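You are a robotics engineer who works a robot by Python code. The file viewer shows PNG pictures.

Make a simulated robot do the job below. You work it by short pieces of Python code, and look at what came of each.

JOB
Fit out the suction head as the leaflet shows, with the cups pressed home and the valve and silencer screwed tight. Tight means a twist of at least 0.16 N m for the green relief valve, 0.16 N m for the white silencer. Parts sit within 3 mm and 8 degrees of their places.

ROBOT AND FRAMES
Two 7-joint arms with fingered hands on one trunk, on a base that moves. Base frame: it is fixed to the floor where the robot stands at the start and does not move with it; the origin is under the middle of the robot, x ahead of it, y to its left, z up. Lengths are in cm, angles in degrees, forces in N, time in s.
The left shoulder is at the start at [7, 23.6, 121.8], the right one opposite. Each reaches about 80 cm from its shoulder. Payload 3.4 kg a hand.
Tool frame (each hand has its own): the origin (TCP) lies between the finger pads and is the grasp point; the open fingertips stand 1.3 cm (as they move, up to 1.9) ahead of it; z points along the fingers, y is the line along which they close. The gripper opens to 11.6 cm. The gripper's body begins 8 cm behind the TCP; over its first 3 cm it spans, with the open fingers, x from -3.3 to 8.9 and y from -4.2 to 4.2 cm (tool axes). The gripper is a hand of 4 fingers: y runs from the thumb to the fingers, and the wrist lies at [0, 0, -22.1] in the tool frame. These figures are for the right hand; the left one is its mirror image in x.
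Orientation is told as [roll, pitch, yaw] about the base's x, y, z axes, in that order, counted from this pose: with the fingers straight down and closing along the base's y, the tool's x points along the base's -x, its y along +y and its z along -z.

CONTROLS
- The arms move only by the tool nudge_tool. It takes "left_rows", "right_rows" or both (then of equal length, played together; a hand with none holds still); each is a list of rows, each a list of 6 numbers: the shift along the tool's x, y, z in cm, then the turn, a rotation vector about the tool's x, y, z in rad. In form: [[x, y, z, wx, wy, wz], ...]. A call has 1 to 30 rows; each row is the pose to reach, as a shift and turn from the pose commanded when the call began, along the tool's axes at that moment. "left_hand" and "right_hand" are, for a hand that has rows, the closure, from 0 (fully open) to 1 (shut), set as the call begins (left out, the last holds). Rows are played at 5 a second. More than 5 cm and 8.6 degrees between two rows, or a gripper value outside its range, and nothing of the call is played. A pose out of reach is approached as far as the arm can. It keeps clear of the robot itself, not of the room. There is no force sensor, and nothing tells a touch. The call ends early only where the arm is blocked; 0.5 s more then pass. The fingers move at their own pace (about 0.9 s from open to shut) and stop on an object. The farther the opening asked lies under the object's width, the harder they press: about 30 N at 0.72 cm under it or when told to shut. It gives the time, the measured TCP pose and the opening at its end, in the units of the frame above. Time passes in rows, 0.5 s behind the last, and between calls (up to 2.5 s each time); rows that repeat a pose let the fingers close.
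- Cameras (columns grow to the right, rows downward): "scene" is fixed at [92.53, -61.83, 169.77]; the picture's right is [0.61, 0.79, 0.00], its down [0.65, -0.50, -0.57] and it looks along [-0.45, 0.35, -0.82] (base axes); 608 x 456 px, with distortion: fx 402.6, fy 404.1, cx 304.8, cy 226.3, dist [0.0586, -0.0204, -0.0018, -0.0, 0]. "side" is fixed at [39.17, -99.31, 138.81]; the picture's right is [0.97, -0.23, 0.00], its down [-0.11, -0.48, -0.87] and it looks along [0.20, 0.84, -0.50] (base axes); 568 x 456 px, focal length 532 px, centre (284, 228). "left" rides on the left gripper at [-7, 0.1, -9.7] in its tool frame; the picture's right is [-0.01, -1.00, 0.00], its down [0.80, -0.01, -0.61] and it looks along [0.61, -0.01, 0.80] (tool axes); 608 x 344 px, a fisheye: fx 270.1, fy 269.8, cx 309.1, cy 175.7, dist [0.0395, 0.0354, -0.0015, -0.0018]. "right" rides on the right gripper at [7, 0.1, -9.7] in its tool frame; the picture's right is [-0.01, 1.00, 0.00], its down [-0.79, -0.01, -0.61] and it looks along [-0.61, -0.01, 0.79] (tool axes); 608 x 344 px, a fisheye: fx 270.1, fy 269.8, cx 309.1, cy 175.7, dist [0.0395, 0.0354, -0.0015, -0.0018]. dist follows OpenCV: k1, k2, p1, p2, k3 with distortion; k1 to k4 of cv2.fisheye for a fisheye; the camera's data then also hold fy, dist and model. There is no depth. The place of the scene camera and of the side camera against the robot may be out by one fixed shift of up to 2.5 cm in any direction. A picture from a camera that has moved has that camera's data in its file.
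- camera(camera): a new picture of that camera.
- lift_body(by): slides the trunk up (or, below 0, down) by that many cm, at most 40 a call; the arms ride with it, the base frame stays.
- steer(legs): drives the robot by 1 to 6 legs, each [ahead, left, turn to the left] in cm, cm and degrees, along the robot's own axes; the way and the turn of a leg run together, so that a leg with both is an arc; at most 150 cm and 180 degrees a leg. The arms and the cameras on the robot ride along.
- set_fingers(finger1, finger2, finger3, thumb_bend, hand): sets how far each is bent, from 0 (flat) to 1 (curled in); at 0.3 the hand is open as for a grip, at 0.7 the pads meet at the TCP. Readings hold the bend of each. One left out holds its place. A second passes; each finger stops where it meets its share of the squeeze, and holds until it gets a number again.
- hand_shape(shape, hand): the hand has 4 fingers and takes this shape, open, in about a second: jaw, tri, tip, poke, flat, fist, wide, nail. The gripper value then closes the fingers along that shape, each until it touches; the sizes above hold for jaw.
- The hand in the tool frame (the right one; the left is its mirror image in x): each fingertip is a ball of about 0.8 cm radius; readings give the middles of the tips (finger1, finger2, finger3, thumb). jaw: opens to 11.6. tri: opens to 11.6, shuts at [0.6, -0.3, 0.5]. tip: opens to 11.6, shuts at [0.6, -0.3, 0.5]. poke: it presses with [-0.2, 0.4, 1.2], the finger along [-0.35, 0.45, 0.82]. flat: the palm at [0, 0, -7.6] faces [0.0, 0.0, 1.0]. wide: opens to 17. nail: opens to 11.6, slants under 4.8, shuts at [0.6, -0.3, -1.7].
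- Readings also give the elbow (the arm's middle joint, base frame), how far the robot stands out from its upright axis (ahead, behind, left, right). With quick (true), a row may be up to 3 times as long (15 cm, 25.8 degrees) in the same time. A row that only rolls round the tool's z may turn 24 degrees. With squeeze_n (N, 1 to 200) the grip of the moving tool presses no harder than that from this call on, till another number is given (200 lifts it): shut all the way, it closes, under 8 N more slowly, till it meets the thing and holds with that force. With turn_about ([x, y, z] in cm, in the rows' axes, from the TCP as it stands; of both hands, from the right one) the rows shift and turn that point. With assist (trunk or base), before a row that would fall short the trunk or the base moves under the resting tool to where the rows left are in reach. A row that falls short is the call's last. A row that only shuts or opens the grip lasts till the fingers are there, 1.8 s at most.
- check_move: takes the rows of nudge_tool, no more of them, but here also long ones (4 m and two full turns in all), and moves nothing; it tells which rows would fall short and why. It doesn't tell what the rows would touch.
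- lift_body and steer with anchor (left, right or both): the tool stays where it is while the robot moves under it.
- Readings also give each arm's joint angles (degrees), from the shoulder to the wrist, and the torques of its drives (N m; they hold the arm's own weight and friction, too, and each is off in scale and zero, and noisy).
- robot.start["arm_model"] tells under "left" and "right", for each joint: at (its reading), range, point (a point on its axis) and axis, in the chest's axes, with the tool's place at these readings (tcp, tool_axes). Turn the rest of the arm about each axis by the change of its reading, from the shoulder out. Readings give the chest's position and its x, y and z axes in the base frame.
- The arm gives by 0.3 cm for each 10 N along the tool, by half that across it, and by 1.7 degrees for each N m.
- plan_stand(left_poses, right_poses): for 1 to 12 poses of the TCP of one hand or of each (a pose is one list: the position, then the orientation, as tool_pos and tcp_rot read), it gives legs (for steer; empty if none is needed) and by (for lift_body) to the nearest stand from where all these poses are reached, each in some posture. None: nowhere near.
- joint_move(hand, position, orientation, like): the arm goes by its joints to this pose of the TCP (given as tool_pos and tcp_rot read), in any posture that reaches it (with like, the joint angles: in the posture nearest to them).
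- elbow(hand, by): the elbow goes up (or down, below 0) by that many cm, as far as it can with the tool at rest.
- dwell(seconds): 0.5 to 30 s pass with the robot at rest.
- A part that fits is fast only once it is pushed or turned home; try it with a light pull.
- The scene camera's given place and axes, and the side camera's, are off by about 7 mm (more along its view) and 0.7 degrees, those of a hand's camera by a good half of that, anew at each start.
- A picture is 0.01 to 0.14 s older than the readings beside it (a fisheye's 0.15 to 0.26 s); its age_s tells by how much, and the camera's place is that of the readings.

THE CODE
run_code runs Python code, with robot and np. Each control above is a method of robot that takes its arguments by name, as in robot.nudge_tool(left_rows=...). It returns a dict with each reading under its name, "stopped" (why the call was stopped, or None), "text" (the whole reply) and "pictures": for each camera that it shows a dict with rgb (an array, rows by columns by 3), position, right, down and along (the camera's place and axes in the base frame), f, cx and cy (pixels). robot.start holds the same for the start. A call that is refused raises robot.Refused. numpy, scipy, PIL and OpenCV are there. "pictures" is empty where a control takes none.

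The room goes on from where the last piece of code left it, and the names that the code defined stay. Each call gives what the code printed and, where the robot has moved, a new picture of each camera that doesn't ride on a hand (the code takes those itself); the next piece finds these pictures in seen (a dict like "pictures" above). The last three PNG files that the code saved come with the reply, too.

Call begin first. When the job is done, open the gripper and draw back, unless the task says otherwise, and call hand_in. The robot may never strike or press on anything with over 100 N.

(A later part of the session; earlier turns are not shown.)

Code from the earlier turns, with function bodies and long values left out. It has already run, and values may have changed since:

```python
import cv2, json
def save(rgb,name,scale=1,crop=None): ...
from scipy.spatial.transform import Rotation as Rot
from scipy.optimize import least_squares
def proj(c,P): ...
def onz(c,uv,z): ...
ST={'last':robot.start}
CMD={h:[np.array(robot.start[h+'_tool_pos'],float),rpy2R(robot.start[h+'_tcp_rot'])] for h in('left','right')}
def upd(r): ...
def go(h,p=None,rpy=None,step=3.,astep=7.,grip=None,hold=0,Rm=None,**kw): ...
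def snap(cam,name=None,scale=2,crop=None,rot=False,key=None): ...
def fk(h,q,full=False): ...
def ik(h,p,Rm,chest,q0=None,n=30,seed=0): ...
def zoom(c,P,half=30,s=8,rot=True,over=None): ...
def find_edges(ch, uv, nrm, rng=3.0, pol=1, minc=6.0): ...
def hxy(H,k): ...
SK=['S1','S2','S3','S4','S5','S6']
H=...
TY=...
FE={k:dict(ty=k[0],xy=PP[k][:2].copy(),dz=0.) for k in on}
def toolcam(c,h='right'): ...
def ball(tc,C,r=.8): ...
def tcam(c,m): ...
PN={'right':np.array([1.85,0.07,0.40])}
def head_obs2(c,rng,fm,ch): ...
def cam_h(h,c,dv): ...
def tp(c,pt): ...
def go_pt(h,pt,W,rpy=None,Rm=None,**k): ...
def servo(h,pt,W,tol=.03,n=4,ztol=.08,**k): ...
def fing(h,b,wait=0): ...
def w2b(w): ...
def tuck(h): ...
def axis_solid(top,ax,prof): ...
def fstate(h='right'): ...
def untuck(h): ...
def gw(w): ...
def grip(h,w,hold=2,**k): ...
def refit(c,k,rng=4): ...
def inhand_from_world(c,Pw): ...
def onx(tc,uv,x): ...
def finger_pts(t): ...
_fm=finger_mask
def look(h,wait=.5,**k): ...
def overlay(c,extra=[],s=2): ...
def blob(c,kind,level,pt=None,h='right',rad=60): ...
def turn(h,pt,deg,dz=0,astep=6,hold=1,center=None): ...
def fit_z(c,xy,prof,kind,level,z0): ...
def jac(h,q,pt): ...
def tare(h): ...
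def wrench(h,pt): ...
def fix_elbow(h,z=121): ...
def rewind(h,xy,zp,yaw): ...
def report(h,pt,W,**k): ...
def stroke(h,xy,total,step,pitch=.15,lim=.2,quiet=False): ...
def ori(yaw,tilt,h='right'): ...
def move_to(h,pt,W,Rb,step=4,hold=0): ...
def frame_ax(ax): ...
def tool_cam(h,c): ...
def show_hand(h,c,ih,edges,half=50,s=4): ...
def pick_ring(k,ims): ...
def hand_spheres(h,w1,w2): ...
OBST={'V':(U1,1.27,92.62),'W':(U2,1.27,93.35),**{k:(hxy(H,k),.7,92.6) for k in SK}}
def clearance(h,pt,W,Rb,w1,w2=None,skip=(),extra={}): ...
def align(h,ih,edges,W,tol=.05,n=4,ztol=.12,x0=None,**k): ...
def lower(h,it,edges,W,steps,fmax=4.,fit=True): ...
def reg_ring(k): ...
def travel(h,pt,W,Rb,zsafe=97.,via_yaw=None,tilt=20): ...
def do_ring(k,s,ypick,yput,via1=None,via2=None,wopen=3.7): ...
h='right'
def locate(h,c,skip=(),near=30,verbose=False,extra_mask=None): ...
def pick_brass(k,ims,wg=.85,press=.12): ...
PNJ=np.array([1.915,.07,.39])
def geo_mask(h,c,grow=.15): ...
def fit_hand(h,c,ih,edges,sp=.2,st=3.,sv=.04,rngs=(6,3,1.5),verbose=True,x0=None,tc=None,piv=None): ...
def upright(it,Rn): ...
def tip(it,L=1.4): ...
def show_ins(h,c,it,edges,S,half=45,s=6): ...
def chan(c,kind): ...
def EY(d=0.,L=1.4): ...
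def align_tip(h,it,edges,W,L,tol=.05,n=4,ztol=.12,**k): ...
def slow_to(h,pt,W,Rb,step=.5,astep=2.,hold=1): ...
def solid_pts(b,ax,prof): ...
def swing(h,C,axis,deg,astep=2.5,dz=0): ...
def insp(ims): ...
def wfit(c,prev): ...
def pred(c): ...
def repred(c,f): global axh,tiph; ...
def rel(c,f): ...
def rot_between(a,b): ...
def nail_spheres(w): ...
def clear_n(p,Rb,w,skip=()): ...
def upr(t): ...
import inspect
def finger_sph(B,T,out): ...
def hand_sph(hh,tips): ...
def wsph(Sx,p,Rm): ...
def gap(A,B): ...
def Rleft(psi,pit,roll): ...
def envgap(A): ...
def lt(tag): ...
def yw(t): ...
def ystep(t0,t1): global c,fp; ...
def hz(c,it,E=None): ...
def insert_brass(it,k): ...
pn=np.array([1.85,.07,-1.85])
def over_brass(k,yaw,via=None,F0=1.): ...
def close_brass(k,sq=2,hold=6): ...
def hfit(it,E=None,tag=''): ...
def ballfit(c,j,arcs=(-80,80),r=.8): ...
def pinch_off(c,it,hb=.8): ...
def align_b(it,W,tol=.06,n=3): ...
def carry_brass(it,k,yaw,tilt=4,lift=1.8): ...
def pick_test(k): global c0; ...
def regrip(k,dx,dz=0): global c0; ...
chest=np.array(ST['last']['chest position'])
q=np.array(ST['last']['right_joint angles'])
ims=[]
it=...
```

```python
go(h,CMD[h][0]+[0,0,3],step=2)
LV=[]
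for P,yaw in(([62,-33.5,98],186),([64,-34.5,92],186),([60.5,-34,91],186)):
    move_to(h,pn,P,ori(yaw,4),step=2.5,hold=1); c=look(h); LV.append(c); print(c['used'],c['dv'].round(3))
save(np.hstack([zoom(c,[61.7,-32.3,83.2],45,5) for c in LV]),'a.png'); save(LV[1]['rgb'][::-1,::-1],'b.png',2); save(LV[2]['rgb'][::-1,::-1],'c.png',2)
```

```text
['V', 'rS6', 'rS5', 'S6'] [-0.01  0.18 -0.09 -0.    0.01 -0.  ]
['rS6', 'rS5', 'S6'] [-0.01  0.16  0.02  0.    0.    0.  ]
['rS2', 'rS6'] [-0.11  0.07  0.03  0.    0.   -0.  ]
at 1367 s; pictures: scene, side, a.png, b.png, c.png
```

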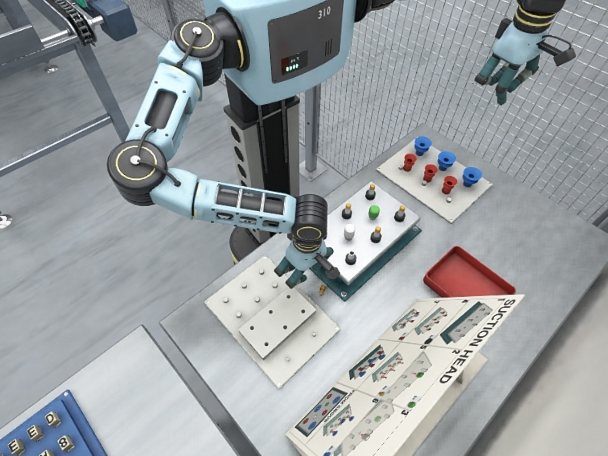

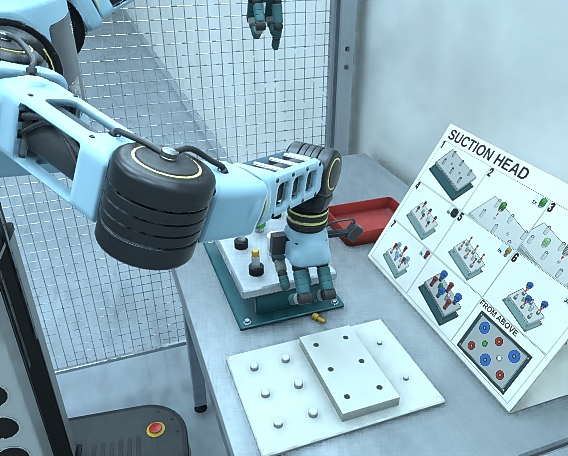

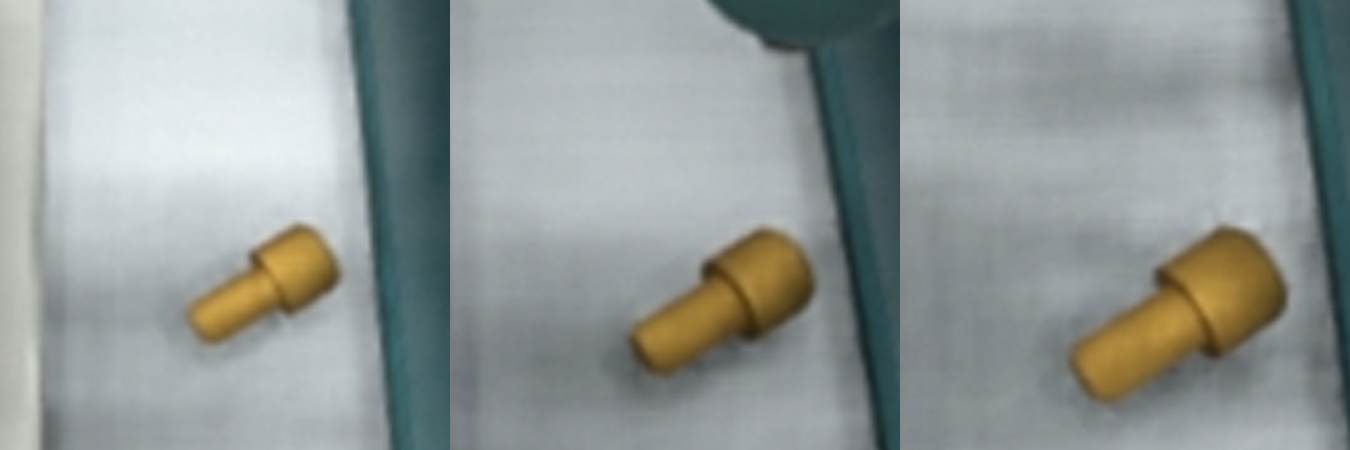

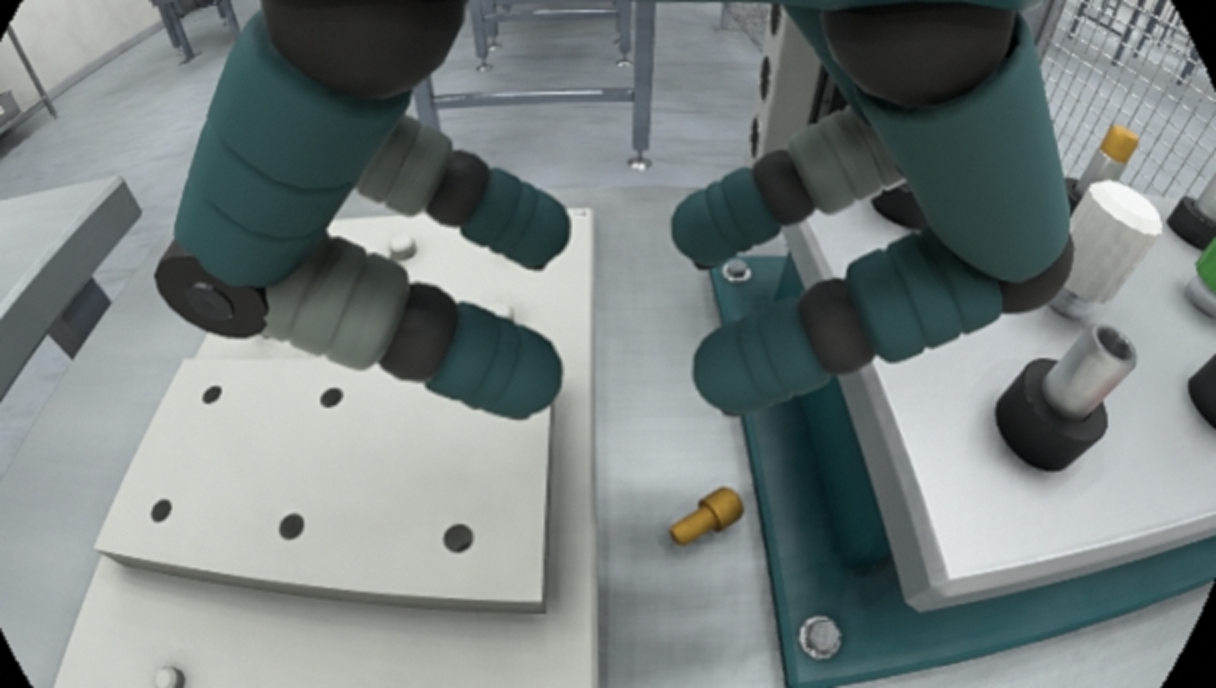

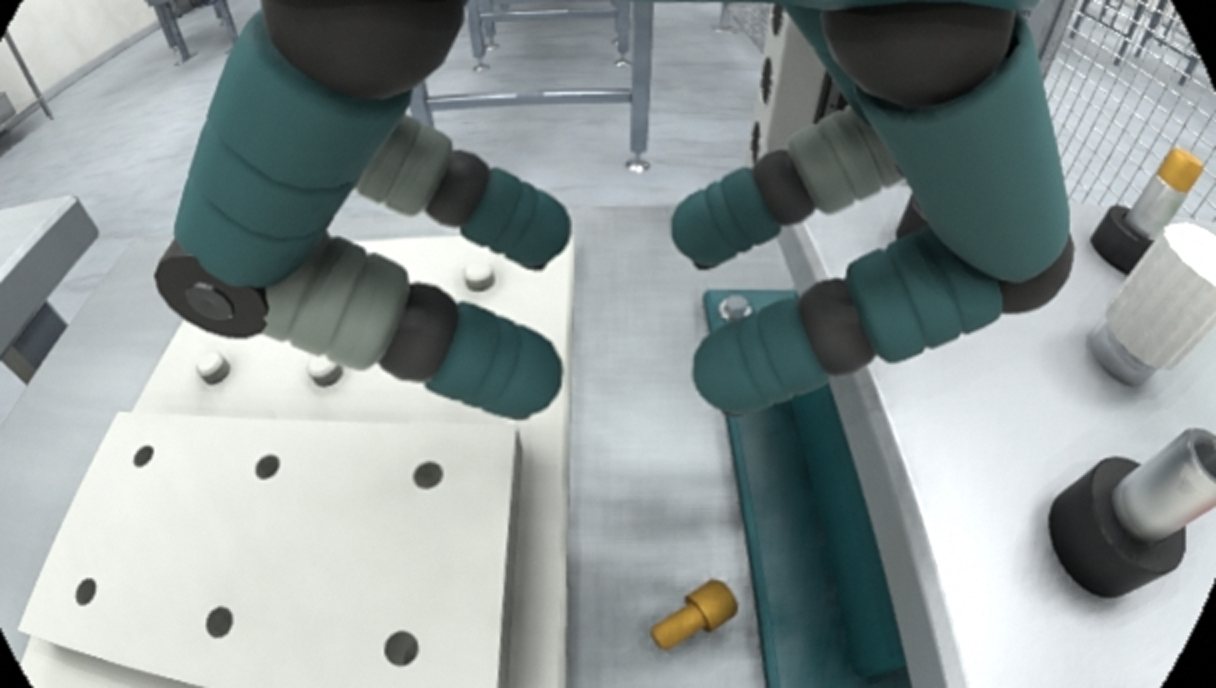

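```python
TY['Hh']=dict(ch='light',pol=1,mc=20,g=np.array([.43,.43,84.651,.43,84.65]))
for k,xy in dict(h1=(59.83,-39.62),h2=(60.43,-45.075),h3=(61.03,-50.535),h4=(64.785,-39.08),h5=(65.385,-44.53),h6=(65.98,-49.985)).items(): FE[k]=dict(ty='Hh',xy=np.array(xy),dz=0.)
def anyframe(ax):
    ax=np.array(ax,float)/np.linalg.norm(ax); t=np.eye(3)[np.argmin(np.abs(ax))]; e1=np.cross(t,ax); e1/=np.linalg.norm(e1); return np.stack([e1,np.cross(ax,e1),ax],1)
_a=np.linspace(0,2*np.pi,40,endpoint=False)
def ringpts(lst): return np.concatenate([np.stack([r*np.cos(_a),r*np.sin(_a),z+0*_a],1) for r,z in lst])
BR=[ringpts([(.63,.01),(.63,.87),(.53,1.)]),ringpts([(.39,0),(.39,-1.32),(.32,-1.4)])]
def sil(cam,b,A,parts=BR,ds=2.):
    U=[proj(cam,b+P@A.T).astype(np.float32) for P in parts]; Hs=[cv2.convexHull(u,returnPoints=False)[:,0] for u in U]; L=[];N=[]
    for i,(P,u,hx) in enumerate(zip(parts,U,Hs)):
        cen=u[hx].mean(0); nx=np.roll(hx,-1); ln=np.linalg.norm(u[nx]-u[hx],axis=1); cs_=np.r_[0,np.cumsum(ln)]
        for s in np.arange(0,cs_[-1],ds):
            j=np.searchsorted(cs_,s,'right')-1; f=(s-cs_[j])/max(ln[j],1e-6); X=P[hx[j]]*(1-f)+P[nx[j]]*f; p=u[hx[j]]*(1-f)+u[nx[j]]*f
            t=(u[nx[j]]-u[hx[j]])/max(ln[j],1e-6); n=np.array([-t[1],t[0]]); n*=np.sign(n@(p-cen))
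            if all(cv2.pointPolygonTest(U[m][Hs[m]],(float(p[0]),float(p[1])),True)<-2 for m in range(len(parts)) if m!=i): L.append(X);N.append(n)
    return np.array(L),np.array(N)
def fit_sil(cams,b,ax,prior=None,rngs=(6,3,1.5),parts=BR,chn='yclip',mc=12,verbose=True,pol=-1):
    A0=anyframe(ax); x=np.zeros(5); b0=np.array(b,float)
    def pose(x): return b0+x[:3],Rot.from_rotvec(A0@np.r_[x[3:],0]).as_matrix()@A0
    aux=[(chan(k,chn),_fm(k)) for k in cams]
    for rg in rngs:
        bb,A=pose(x); ob=[]
        for k,(ch,fm) in zip(cams,aux):
            L,N=sil(k,bb,A,parts); q,ok,m=find_edges(ch,proj(k,bb+L@A.T),N,rg,pol,mc); ui=np.clip(np.int32(q),0,[607,343]); ok&=fm[ui[:,1],ui[:,0]]==0; ob.append((k,L[ok],q[ok],N[ok]))
        def res(x):
            bb,A=pose(x); return np.concatenate([((proj(k,bb+L@A.T)-q)*N).sum(1)/.3 for k,L,q,N in ob if len(L)]+[x*.01,prior(bb,A[:,2]) if prior else []])
        o=least_squares(res,x,loss='soft_l1',x_scale=[.1]*3+[.05]*2); x=o.x
    bb,A=pose(x); n=sum(len(o_[1]) for o_ in ob); out=dict(b=bb,ax=A[:,2],n=n,med=np.median(np.abs(o.fun[:n]))*.3 if n else 9,bias=np.mean(o.fun[:n])*.3 if n else 9)
    if verbose: print('  fit b',bb.round(3).tolist(),'ax',A[:,2].round(3).tolist(),'n',n,'med %.2f bias %.2f'%(out['med'],out['bias']))
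    return out
def silz(cam,f,half=40,s=5,parts=BR,P=None):
    A=anyframe(f['ax']); im=zoom(cam,f['b'] if P is None else P,half,s,rot=False); uv=proj(cam,f['b'] if P is None else P)[0]; L,_=sil(cam,f['b'],A,parts)
    for p in (proj(cam,f['b']+L@A.T)-uv+half)*s: cv2.circle(im,(int(p[0]),int(p[1])),1,(255,0,0),-1)
    return np.ascontiguousarray(im[::-1,::-1])
LV=[locate(h,c,extra_mask=geo_mask(h,c),verbose=True) for c in LV]
c=LV[1]; hd=onz(c,[607-361,343-254],83.25); tl=onz(c,[607-340,343-266.5],83.2); ax=(hd-tl)/np.linalg.norm(hd-tl); print(hd,tl)
ly=fit_sil(LV,hd-.5*ax,ax)
for c in LV: fit_sil([c],ly['b'],ly['ax'],prior=lambda b,a:np.array([(b[2]-ly['b'][2])/.005]))
save(np.hstack([silz(c,ly) for c in LV]),'a.png')
c=LV[1]
print('foot plate edge',[onz(c,[607-u/2,343-v/2],82.95).round(2) for u,v in((711,262),(745,430),(786,686))])
print('tray edge',[onz(c,[607-u/2,343-v/2],82.99).round(2) for u,v in((591,212),(598,686))])
print('block',[onz(c,[607-u/2,343-v/2],84.65).round(2) for u,v in((184,361),(97,549),(543,603))])
print('plate corner',[onz(c,[607-u/2,343-v/2],89.17).round(2) for u,v in((944,581),(872,380))],[onz(c,[607-u/2,343-v/2],88.2).round(2) for u,v in((917,609),)])
```

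```text
loc dv [-0.07  0.32  0.09] [ 0.32 -0.69 -0.22] med 0.12 ['V', 'rS6', 'rS5', 'h1', 'h2', 'h3', 'h4', 'h5', 'h6', 'S6']
  loc dv [-0.02  0.33  0.09] [ 0.31 -0.23 -0.24] med 0.10 ['rS6', 'rS5', 'h2', 'h3', 'h4', 'h5', 'h6', 'S6']
  loc dv [-0.12  0.31  0.09] [ 0.35 -0.36 -0.27] med 0.10 ['rS2', 'rS6', 'h1', 'h2', 'h3', 'h4', 'h5', 'h6']
[ 62.48 -31.19  83.25] [ 63.4  -32.54  83.2 ]
  fit b [62.626, -31.579, 83.024] ax [-0.601, 0.795, -0.082] n 145 med 0.25 bias -0.10
  fit b [62.61, -31.577, 83.024] ax [-0.597, 0.794, -0.115] n 39 med 0.35 bias -0.21
  fit b [62.631, -31.575, 83.024] ax [-0.603, 0.795, -0.068] n 49 med 0.24 bias 0.02
  fit b [62.625, -31.581, 83.024] ax [-0.596, 0.793, -0.124] n 57 med 0.14 bias -0.11
foot plate edge [array([ 49.92, -31.02,  82.95]), array([ 59.21, -30.17,  82.95]), array([ 68.04, -29.28,  82.95])]
tray edge [array([ 46.46, -37.13,  82.99]), array([ 68.26, -34.67,  82.99])]
block [array([ 59.63, -53.09,  84.65]), array([ 68.02, -52.01,  84.65]), array([ 66.36, -36.32,  84.65])]
plate corner [array([ 66.78, -27.62,  89.17]), array([ 61.54, -28.26,  89.17])] [array([ 67.1, -27.8,  88.2])]
at 1367 s; pictures: a.png
```

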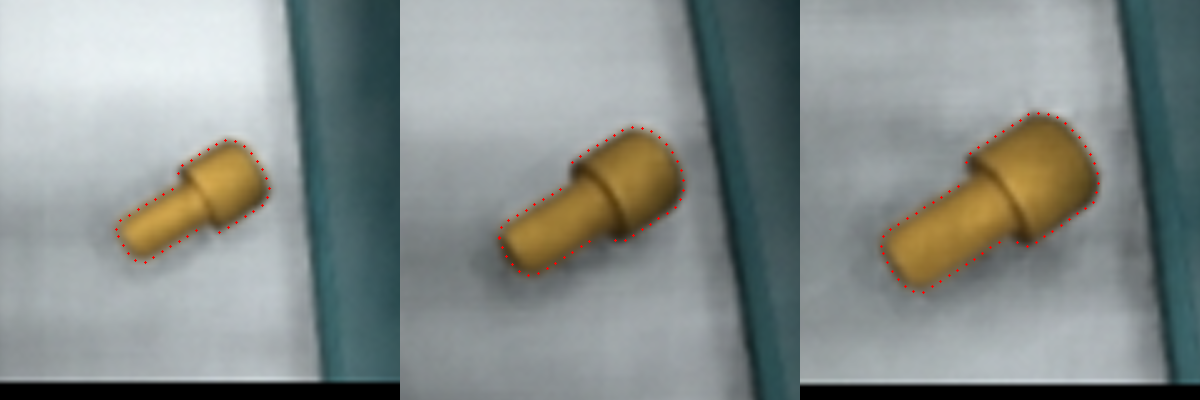

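```python
a6=np.radians(6.35); R6=np.array([[np.cos(a6),-np.sin(a6),0],[np.sin(a6),np.cos(a6),0],[0,0,1]])
def Wp(xp,yp,z): return R6@np.array([xp,yp,z])
BOX=dict(plate=([46.6,-35.1,88.0],[63.65,-7.85,89.17]),column=([48.4,-33.9,82],[61.8,-9,88]),foot=([45.9,-36.55,82],[64.4,-6.4,82.98]),tray=([42,-60.5,82],[68,-42.0,83.0]),block=([53.3,-59.4,82],[62,-43.4,84.65]))
def env_gaps(A,skip=()):
    C=A[:,:3]@R6; out={}
    for k,(lo,hi) in BOX.items(): out[k]=(np.linalg.norm(np.maximum(np.maximum(np.array(lo)-C,C-np.array(hi)),0),axis=1)-A[:,3]).min()
    for k,(xy,r,z1) in {**OBST,**{'r'+k:(hxy(H,k),1.35,90.55) for k in SK}}.items():
        out[k]=(np.hypot(np.hypot(np.maximum(np.linalg.norm(A[:,:2]-xy,axis=1)-r,0),np.maximum(A[:,2]-z1,0)),np.maximum(89-A[:,2],0))-A[:,3]).min()
    return [(k,round(float(v),2)) for k,v in sorted(out.items(),key=lambda kv:kv[1]) if k not in skip][:4]
def jtips(w,w2=None,z=.5): w2=w if w2 is None else w2; return [[1.9,w/2+.8,z],[-1.9,w2/2+.8,z],[-1.9,-w2/2-.8,z],[1.9,-w/2-.8,z]]
def hgap(P,pt,Rb,tips,skip=()): return env_gaps(wsph(hand_sph('right',tips),np.array(P)-Rb@pt,Rb),skip)
pj=np.array([1.88,.07,.39]); Rb=ori(96.35,25); P1=Wp(58.55,-39.25,83.25)
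for d in(0,1.5,3,5,8): print(d,hgap(P1-Rb[:,2]*d,pj,Rb,jtips(3.4)))
print('dragged',hgap(Wp(58.55,-40.45,83.25),pj,Rb,jtips(.8,0)))
go(h,CMD[h][0]+[0,-2,7],step=3)
upd(robot.hand_shape(shape='jaw',hand='right')); grip(h,3.4,hold=3,squeeze_n=20); PN['right']=pj
move_to(h,pj,P1-Rb[:,2]*14,Rb,step=3); fix_elbow(h,118)
move_to(h,pj,P1-Rb[:,2]*4,Rb,step=2,hold=1); c=look(h,verbose=True); print(ST['last']['right_joint angles'],ST['last']['right_elbow'])
ly2=fit_sil([c],ly['b'],ly['ax'],prior=lambda b,a:np.array([(b[2]-ly['b'][2])/.05]))
save(silz(c,ly2),'a.png'); save(c['rgb'][::-1,::-1],'b.png',2)
```

```text
0 [('plate', 0.84), ('foot', 0.92), ('column', 1.03), ('tray', 1.6)]
1.5 [('plate', 1.01), ('column', 1.66), ('tray', 1.77), ('block', 2.11)]
3 [('plate', 1.17), ('block', 2.27), ('column', 2.3), ('tray', 2.39)]
5 [('plate', 1.94), ('block', 2.81), ('column', 3.34), ('tray', 3.87)]
8 [('plate', 4.1), ('block', 4.95), ('column', 5.76), ('tray', 6.54)]
dragged [('tray', 0.58), ('block', 0.89), ('foot', 0.97), ('plate', 1.95)]
  loc dv [-0.06 -0.01  0.02] [0. 0. 0.] med 0.12 ['rS6']
[61.5, 58.0, -82.4, 89.8, -80.6, 64.0, 17.2] [37.69, -55.4, 117.38]
  fit b [62.598, -31.869, 83.108] ax [-0.565, 0.824, -0.025] n 45 med 0.29 bias -0.13
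at 1376 s; pictures: scene, side, a.png, b.png
```

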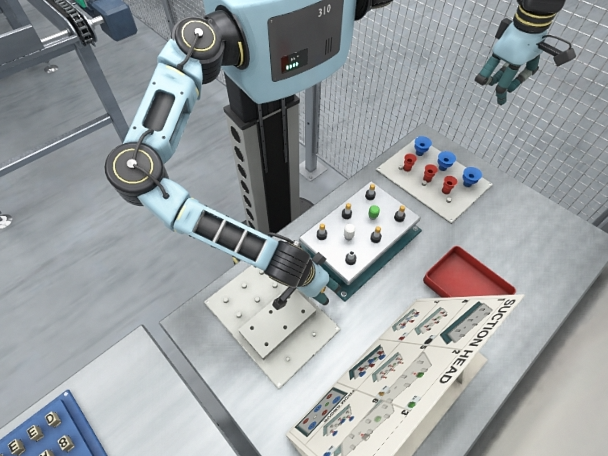

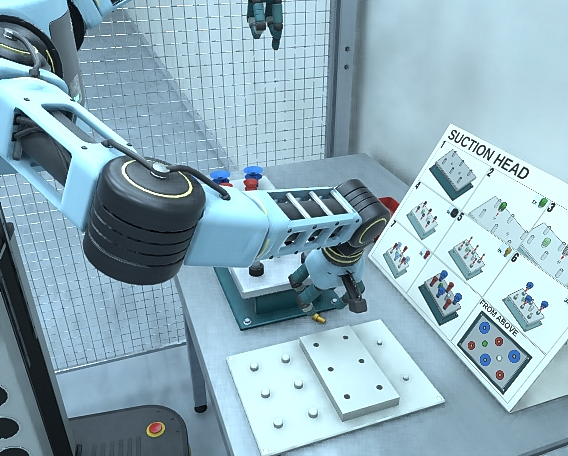

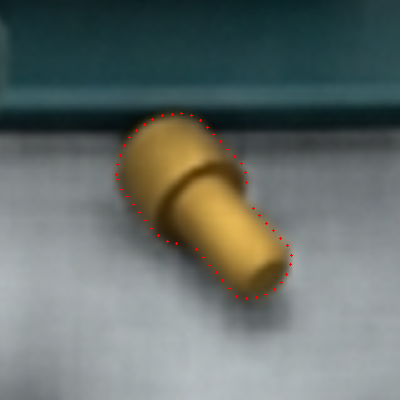

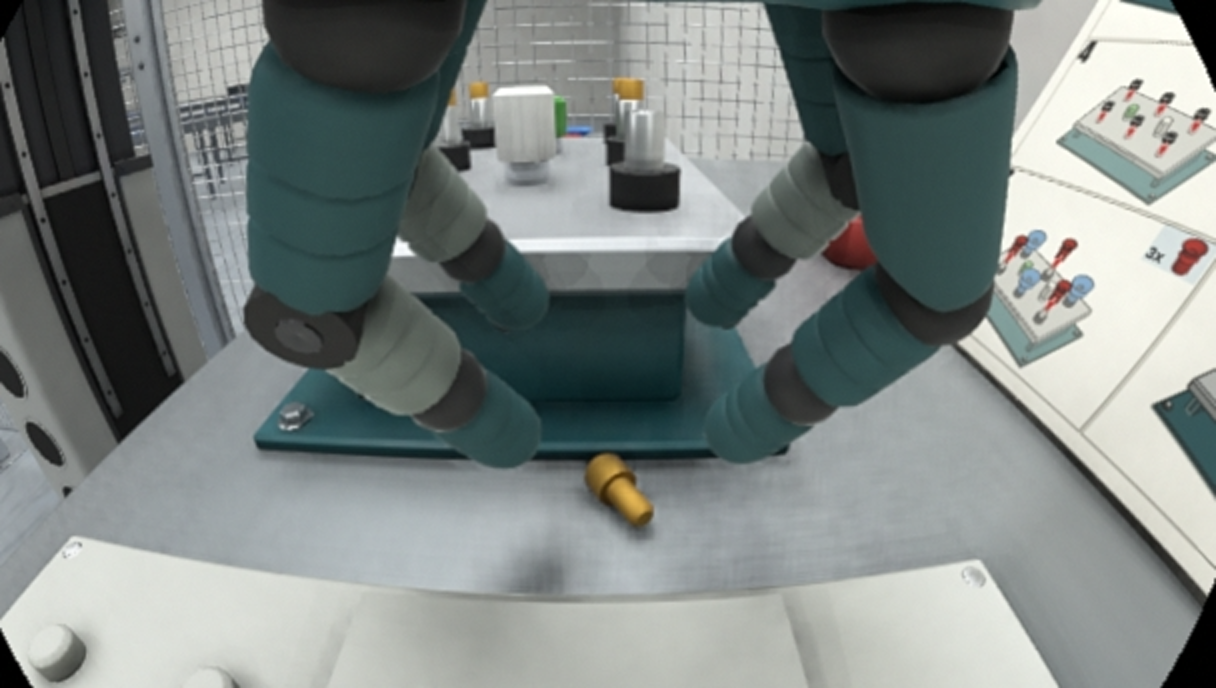

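```python
zb=83.1
def lyfit(c,f,z=None,sz=.03,sl=.05):
    z=zb if z is None else z
    return fit_sil([c],f['b'],f['ax'],prior=lambda b,a:np.array([(b[2]-z)/sz,a[2]/sl]))
rel1=P1-ly['b']; rel1[2]=0
T=np.r_[(ly2['b']+rel1)[:2],83.25]; go(h,CMD[h][0]+T-Rb[:,2]*1.2-tp(c,pj),step=1,hold=1); c=look(h); ly2=lyfit(c,ly2); tare(h)
T=np.r_[(ly2['b']+rel1)[:2],83.6]; go(h,CMD[h][0]+T-tp(c,pj),step=.4,hold=0); c=report(h,pj,T)
for i in range(6):
    go(h,CMD[h][0]-[0,0,.12],hold=0); c=report(h,pj,T)
    if wrench(h,pj)[0][2]<-2: break
ly2=lyfit(c,ly2); print(ST['last']['right_fingertips'])
save(silz(c,ly2,70,4),'a.png'); save(c['rgb'][::-1,::-1],'b.png',2)
```

```text
fit b [62.599, -31.893, 83.118] ax [-0.556, 0.831, -0.03] n 50 med 0.25 bias -0.07
  cmdz 83.52 z 83.57 dxy [-0.06, 0.11] F [-0.1, 0.1, -0.3] Mz -0.001 w 3.38
  cmdz 83.40 z 83.51 dxy [-0.1, 0.08] F [0.2, 0.6, -1.8] Mz -0.028 w 3.38
  cmdz 83.28 z 83.39 dxy [-0.09, 0.01] F [0.2, 0.6, -1.9] Mz -0.028 w 3.38
  cmdz 83.16 z 83.25 dxy [-0.04, 0.05] F [0.0, -0.0, -0.4] Mz -0.000 w 3.38
  cmdz 83.04 z 83.11 dxy [-0.08, 0.11] F [-0.2, 0.1, -1.5] Mz 0.018 w 3.38
  cmdz 82.92 z 83.09 dxy [-0.02, 0.11] F [1.2, -0.4, -4.9] Mz 0.013 w 3.43
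  fit b [62.593, -31.846, 83.095] ax [-0.539, 0.841, -0.05] n 52 med 0.22 bias -0.02
[[1.85, 2.5, 0.53], [-1.89, 2.5, 0.44], [-1.9, -2.5, 0.5], [1.93, -2.57, 0.39]]
at 1384 s; pictures: scene, side, a.png, b.png
```

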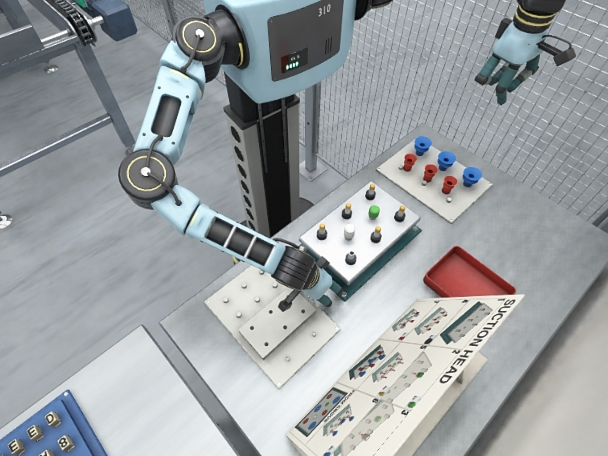

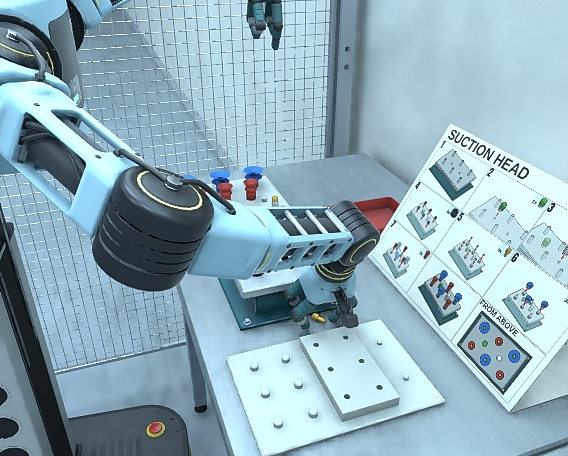

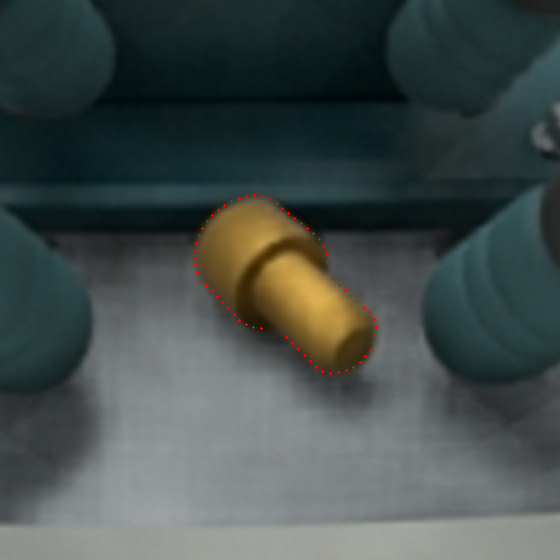

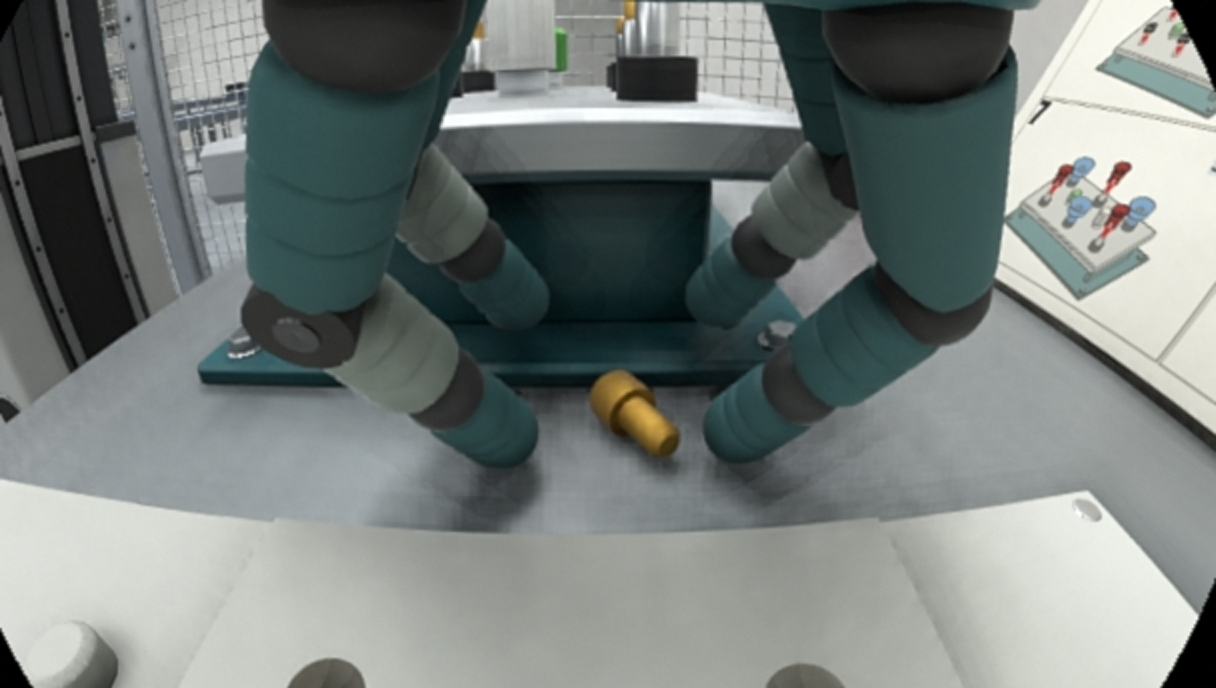

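```python
zb=83.0; ims=[]
go(h,CMD[h][0]+[0,0,.18],hold=0)
for w in(2.2,1.5,1.0):
    grip(h,w,hold=5,squeeze_n=3); c=report(h,pj,T); ims.append(zoom(c,tp(c,pj),55,4))
save(np.hstack(ims),'a.png')
```

```text
cmdz 83.10 z 83.12 dxy [-0.06, 0.09] F [-0.1, 0.2, -0.6] Mz -0.001 w 2.31
  cmdz 83.10 z 83.12 dxy [-0.05, 0.09] F [-0.0, 0.2, -0.6] Mz 0.000 w 1.60
  cmdz 83.10 z 83.13 dxy [-0.06, 0.08] F [-0.1, 0.2, -0.7] Mz -0.013 w 1.09
at 1392 s; pictures: scene, side, a.png
```

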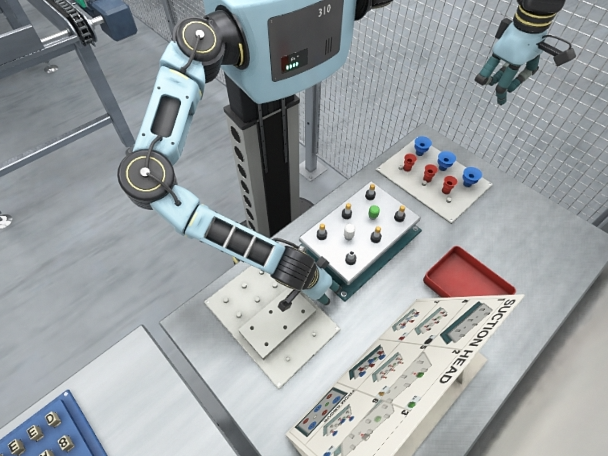

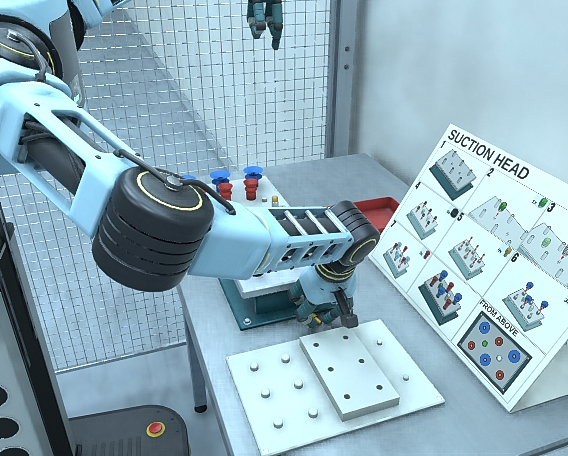

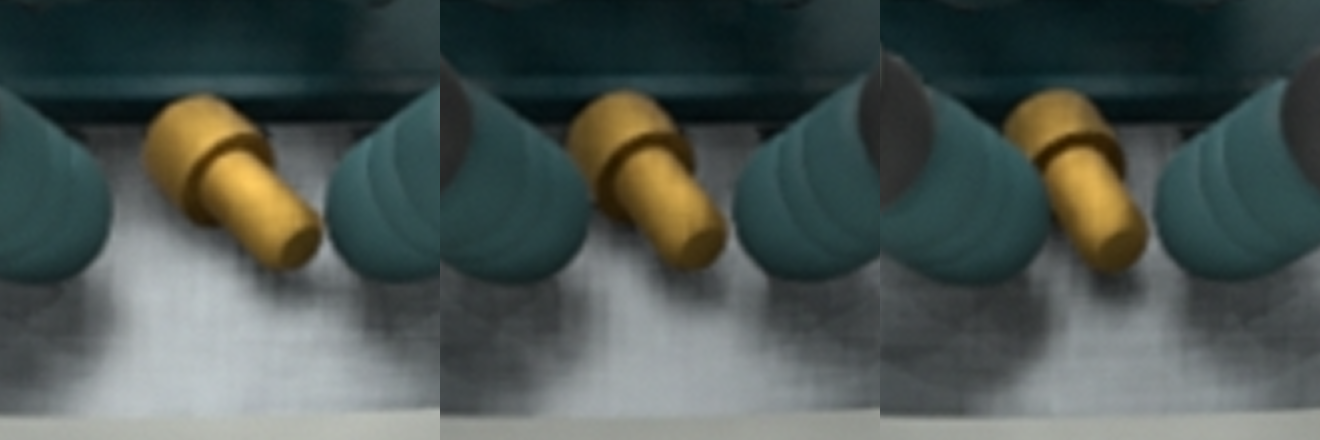

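```python
ims=[]
go(h,grip=1.,hold=4,squeeze_n=2); c=snap(h); c=locate(h,c); ims.append(zoom(c,tp(c,pj),55,4)); print(ST['last']['right_width'])
go(h,CMD[h][0]+Wp(0,-1.15,.08),step=.3,hold=0); c=look(h,wait=0); ims.append(zoom(c,tp(c,pj),55,4)); print(ST['last']['right_width'])
grip(h,2.1,hold=7,squeeze_n=3); c=report(h,pj,T); ims.append(zoom(c,tp(c,pj),55,4))
save(np.hstack(ims),'a.png'); save(c['rgb'][::-1,::-1],'b.png',2)
```

```text
0.0
0.0
  cmdz 83.18 z 83.23 dxy [0.04, -1.02] F [-0.1, 0.2, -0.5] Mz -0.023 w 2.09
at 1397 s; pictures: scene, side, a.png, b.png
```

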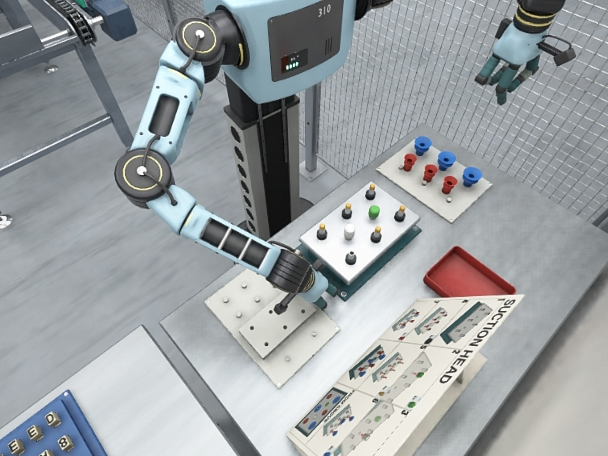

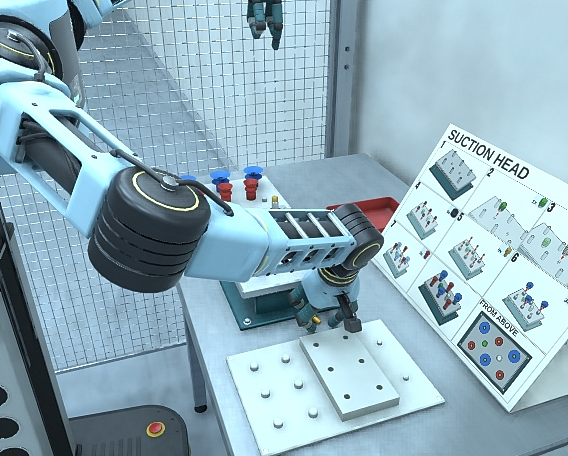

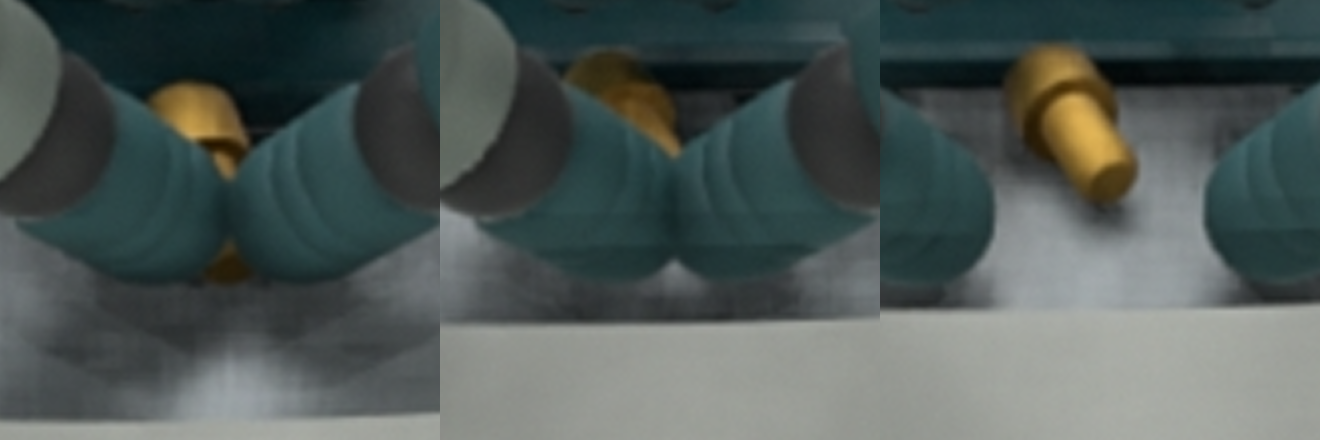

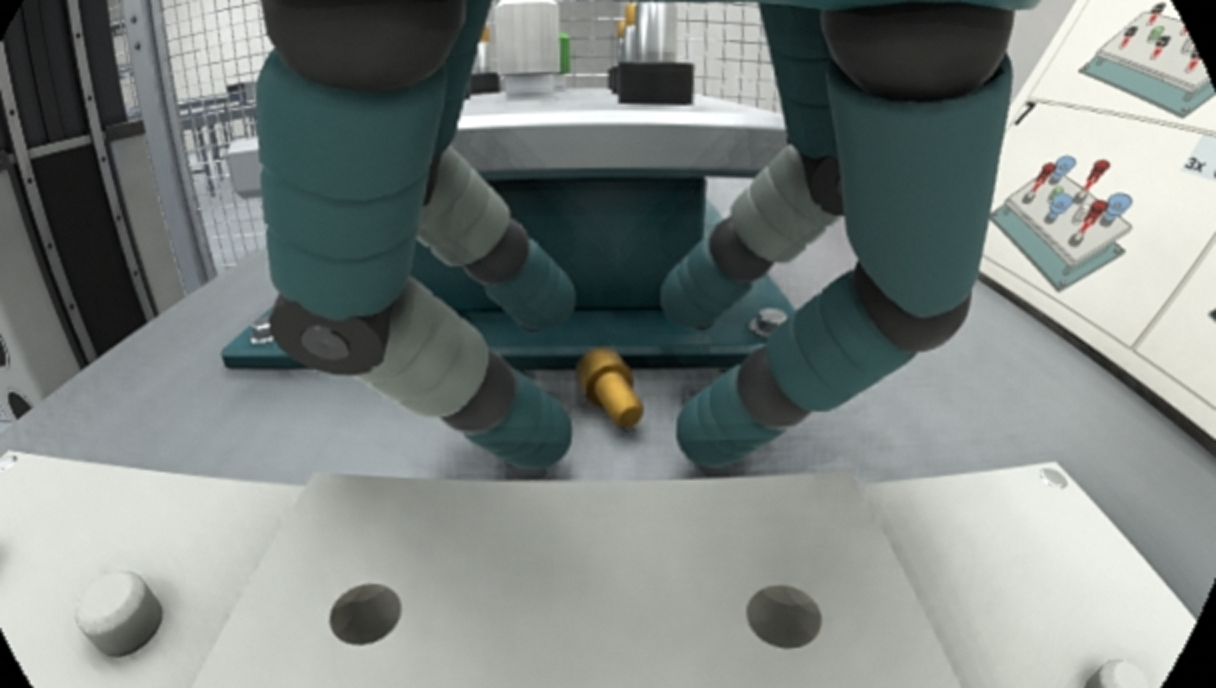

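```python
ly2=lyfit(c,dict(b=ly['b']+np.array([-.15,-.25,0]),ax=np.array([-.4,.9,0]))); ly2=lyfit(c,ly2); print(c['used'],c['dv'].round(2))
hc=ly2['b']+.5*ly2['ax']; print('head centre',hc@R6,'yaw of axis',np.degrees(np.arctan2(ly2['ax'][1],ly2['ax'][0])))
print('foot edge bottom',[(onz(c,[607-u/2,343-368/2],82.37)@R6).round(2) for u in(500,700)],'plate edge',[(onz(c,[607-u/2,343-v/2],89.17)@R6).round(2) for u,v in((600,108),)])
for yaw in(96,105,113):
    for tl in(25,32,40): print(yaw,tl,hgap(np.r_[hc[:2],83.15],pj,ori(yaw,tl),jtips(1.9)))
save(silz(c,ly2,50,5),'a.png')
```

```text
fit b [62.146, -31.707, 82.951] ax [-0.413, 0.91, -0.043] n 22 med 0.20 bias 0.20
  fit b [62.059, -31.528, 82.93] ax [-0.372, 0.925, -0.071] n 42 med 0.21 bias 0.06
['rS6', 'h1', 'h4'] [-0.05  0.12  0.12 -0.    0.   -0.  ]
head centre [ 58.06 -37.72  82.89] yaw of axis 111.89616720795699
foot edge bottom [array([ 55.13, -36.42,  82.37]), array([ 60.78, -36.52,  82.37])] plate edge [array([ 58.04, -33.25,  89.17])]
96 25 [('plate', -0.62), ('column', -0.52), ('foot', 0.28), ('tray', 2.83)]
96 32 [('column', -0.31), ('plate', -0.18), ('foot', 0.27), ('block', 2.26)]
96 40 [('column', -0.01), ('plate', 0.23), ('foot', 0.25), ('block', 0.76)]
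105 25 [('plate', -1.11), ('column', -0.74), ('foot', 0.02), ('tray', 2.46)]
105 32 [('plate', -0.66), ('column', -0.53), ('foot', 0.01), ('block', 2.18)]
105 40 [('column', -0.24), ('plate', -0.18), ('foot', -0.01), ('block', 0.76)]
113 25 [('plate', -1.31), ('column', -0.85), ('foot', -0.23), ('rS6', 2.04)]
113 32 [('plate', -1.16), ('column', -0.68), ('foot', -0.24), ('block', 1.75)]
113 40 [('plate', -0.59), ('column', -0.4), ('foot', -0.25), ('block', 0.76)]
at 1397 s; pictures: a.png
```

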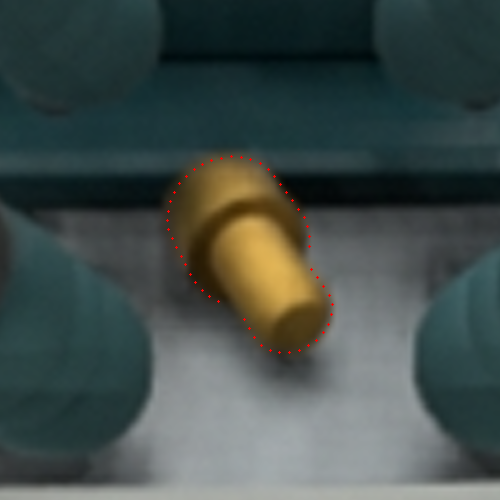

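```python
pj2=np.array([-1.92,.07,.39]); pn2=np.array([-1.92,.07,-1.85])
for yaw in(96,101,106):
    for tl in(-4,-8,-12):
        Rb2=ori(yaw,tl); print(yaw,tl,'jaw',hgap(np.r_[hc[:2],83.15],pj2,Rb2,jtips(1.9)),'\n       nail',hgap(np.r_[hc[:2],83.17],pn2,Rb2,jtips(1.9,z=-1.75)))
cd=snap('side'); cs=snap('scene'); P=CMD[h][0]+CMD[h][1]@np.array([0,0,-10]); save(np.hstack([zoom(cd,P,60,5,rot=False),zoom(cs,P,60,5,rot=False)]),'a.png')
```

```text
96 -4 jaw [('tray', -0.3), ('foot', 0.34), ('plate', 0.86), ('block', 0.95)] 
       nail [('tray', -0.28), ('foot', 0.33), ('plate', 0.8), ('block', 0.84)]
96 -8 jaw [('tray', -0.11), ('foot', 0.34), ('plate', 0.41), ('block', 1.02)] 
       nail [('tray', -0.08), ('foot', 0.31), ('plate', 0.36), ('block', 0.97)]
96 -12 jaw [('plate', -0.05), ('tray', 0.13), ('foot', 0.33), ('block', 1.06)] 
       nail [('plate', -0.07), ('tray', 0.16), ('foot', 0.29), ('block', 1.06)]
101 -4 jaw [('tray', -0.39), ('foot', 0.2), ('plate', 0.59), ('block', 0.76)] 
       nail [('tray', -0.37), ('foot', 0.16), ('block', 0.53), ('plate', 0.59)]
101 -8 jaw [('tray', -0.17), ('plate', 0.16), ('foot', 0.21), ('block', 0.88)] 
       nail [('tray', -0.15), ('foot', 0.14), ('plate', 0.16), ('block', 0.71)]
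101 -12 jaw [('plate', -0.29), ('tray', 0.08), ('foot', 0.19), ('block', 0.95)] 
       nail [('plate', -0.28), ('tray', 0.1), ('foot', 0.13), ('block', 0.86)]
106 -4 jaw [('tray', -0.46), ('foot', 0.04), ('plate', 0.27), ('block', 0.57)] 
       nail [('tray', -0.44), ('foot', -0.02), ('block', 0.2), ('plate', 0.29)]
106 -8 jaw [('tray', -0.22), ('plate', -0.13), ('foot', 0.05), ('block', 0.71)] 
       nail [('tray', -0.19), ('plate', -0.07), ('foot', -0.04), ('block', 0.41)]
106 -12 jaw [('plate', -0.56), ('tray', 0.04), ('foot', 0.04), ('column', 0.8)] 
       nail [('plate', -0.5), ('foot', -0.06), ('tray', 0.07), ('block', 0.61)]
at 1397 s; pictures: a.png
```

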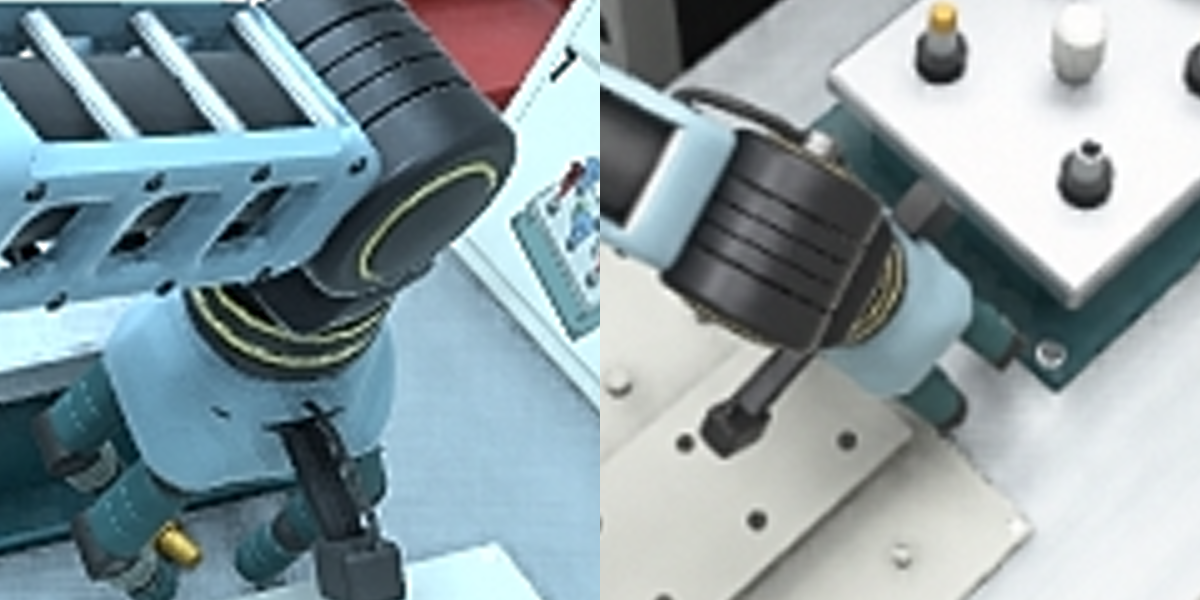

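```python
ims=[]
go(h,CMD[h][0]+[0,0,1.4],step=.7,hold=0); go(h,grip=1.,hold=5,squeeze_n=10); c=look(h)
T=np.r_[(ly2['b']-.85*ly2['ax'])[:2],84.15]; print(hgap(T-[0,0,.5],pj,CMD[h][1],jtips(0)))
go(h,CMD[h][0]+T-tp(c,pj),step=.5,hold=0); tare(h); c=report(h,pj,T); ims.append(zoom(c,tp(c,pj),55,4))
for i in range(7):
    go(h,CMD[h][0]-[0,0,.14],hold=0); c=report(h,pj,T)
    if wrench(h,pj)[0][2]<-3.5: break
ims.append(zoom(c,tp(c,pj),55,4))
go(h,CMD[h][0]+Wp(0,-1.3,0),step=.25,hold=0); c=report(h,pj,T); ims.append(zoom(c,tp(c,pj),55,4))
go(h,CMD[h][0]+[0,0,1.2],step=.3,hold=0); grip(h,2.4,hold=3,squeeze_n=20); c=look(h); ims.append(zoom(c,tp(c,pj),55,4))
save(np.hstack(ims),'a.png'); save(c['rgb'][::-1,::-1],'b.png',2)
```

```text
[('plate', 0.46), ('column', 0.79), ('foot', 1.32), ('tray', 2.0)]
  cmdz 84.11 z 84.14 dxy [0.01, -0.11] F [0.3, -0.5, 0.7] Mz 0.037 w 0.02
  cmdz 83.97 z 84.07 dxy [0.02, -0.12] F [0.5, -0.0, -0.1] Mz 0.023 w 0.02
  cmdz 83.83 z 83.85 dxy [0.01, -0.13] F [0.3, -0.5, 0.6] Mz 0.037 w 0.02
  cmdz 83.69 z 83.77 dxy [-0.01, -0.01] F [0.2, -0.4, 0.4] Mz 0.059 w 0.02
  cmdz 83.55 z 83.62 dxy [-0.0, -0.09] F [0.2, -0.3, 0.2] Mz 0.048 w 0.02
  cmdz 83.41 z 83.48 dxy [-0.04, -0.1] F [0.1, -0.4, -1.0] Mz 0.046 w 0.02
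  cmdz 83.27 z 83.41 dxy [-0.01, -0.08] F [0.2, 0.0, -2.9] Mz 0.048 w 0.02
  cmdz 83.13 z 83.37 dxy [-0.03, -0.1] F [-0.0, -0.6, -5.9] Mz 0.065 w 0.02
  cmdz 83.13 z 83.10 dxy [0.14, -1.27] F [0.2, -0.4, 0.4] Mz 0.047 w 0.02
at 1416 s; pictures: scene, side, a.png, b.png
```

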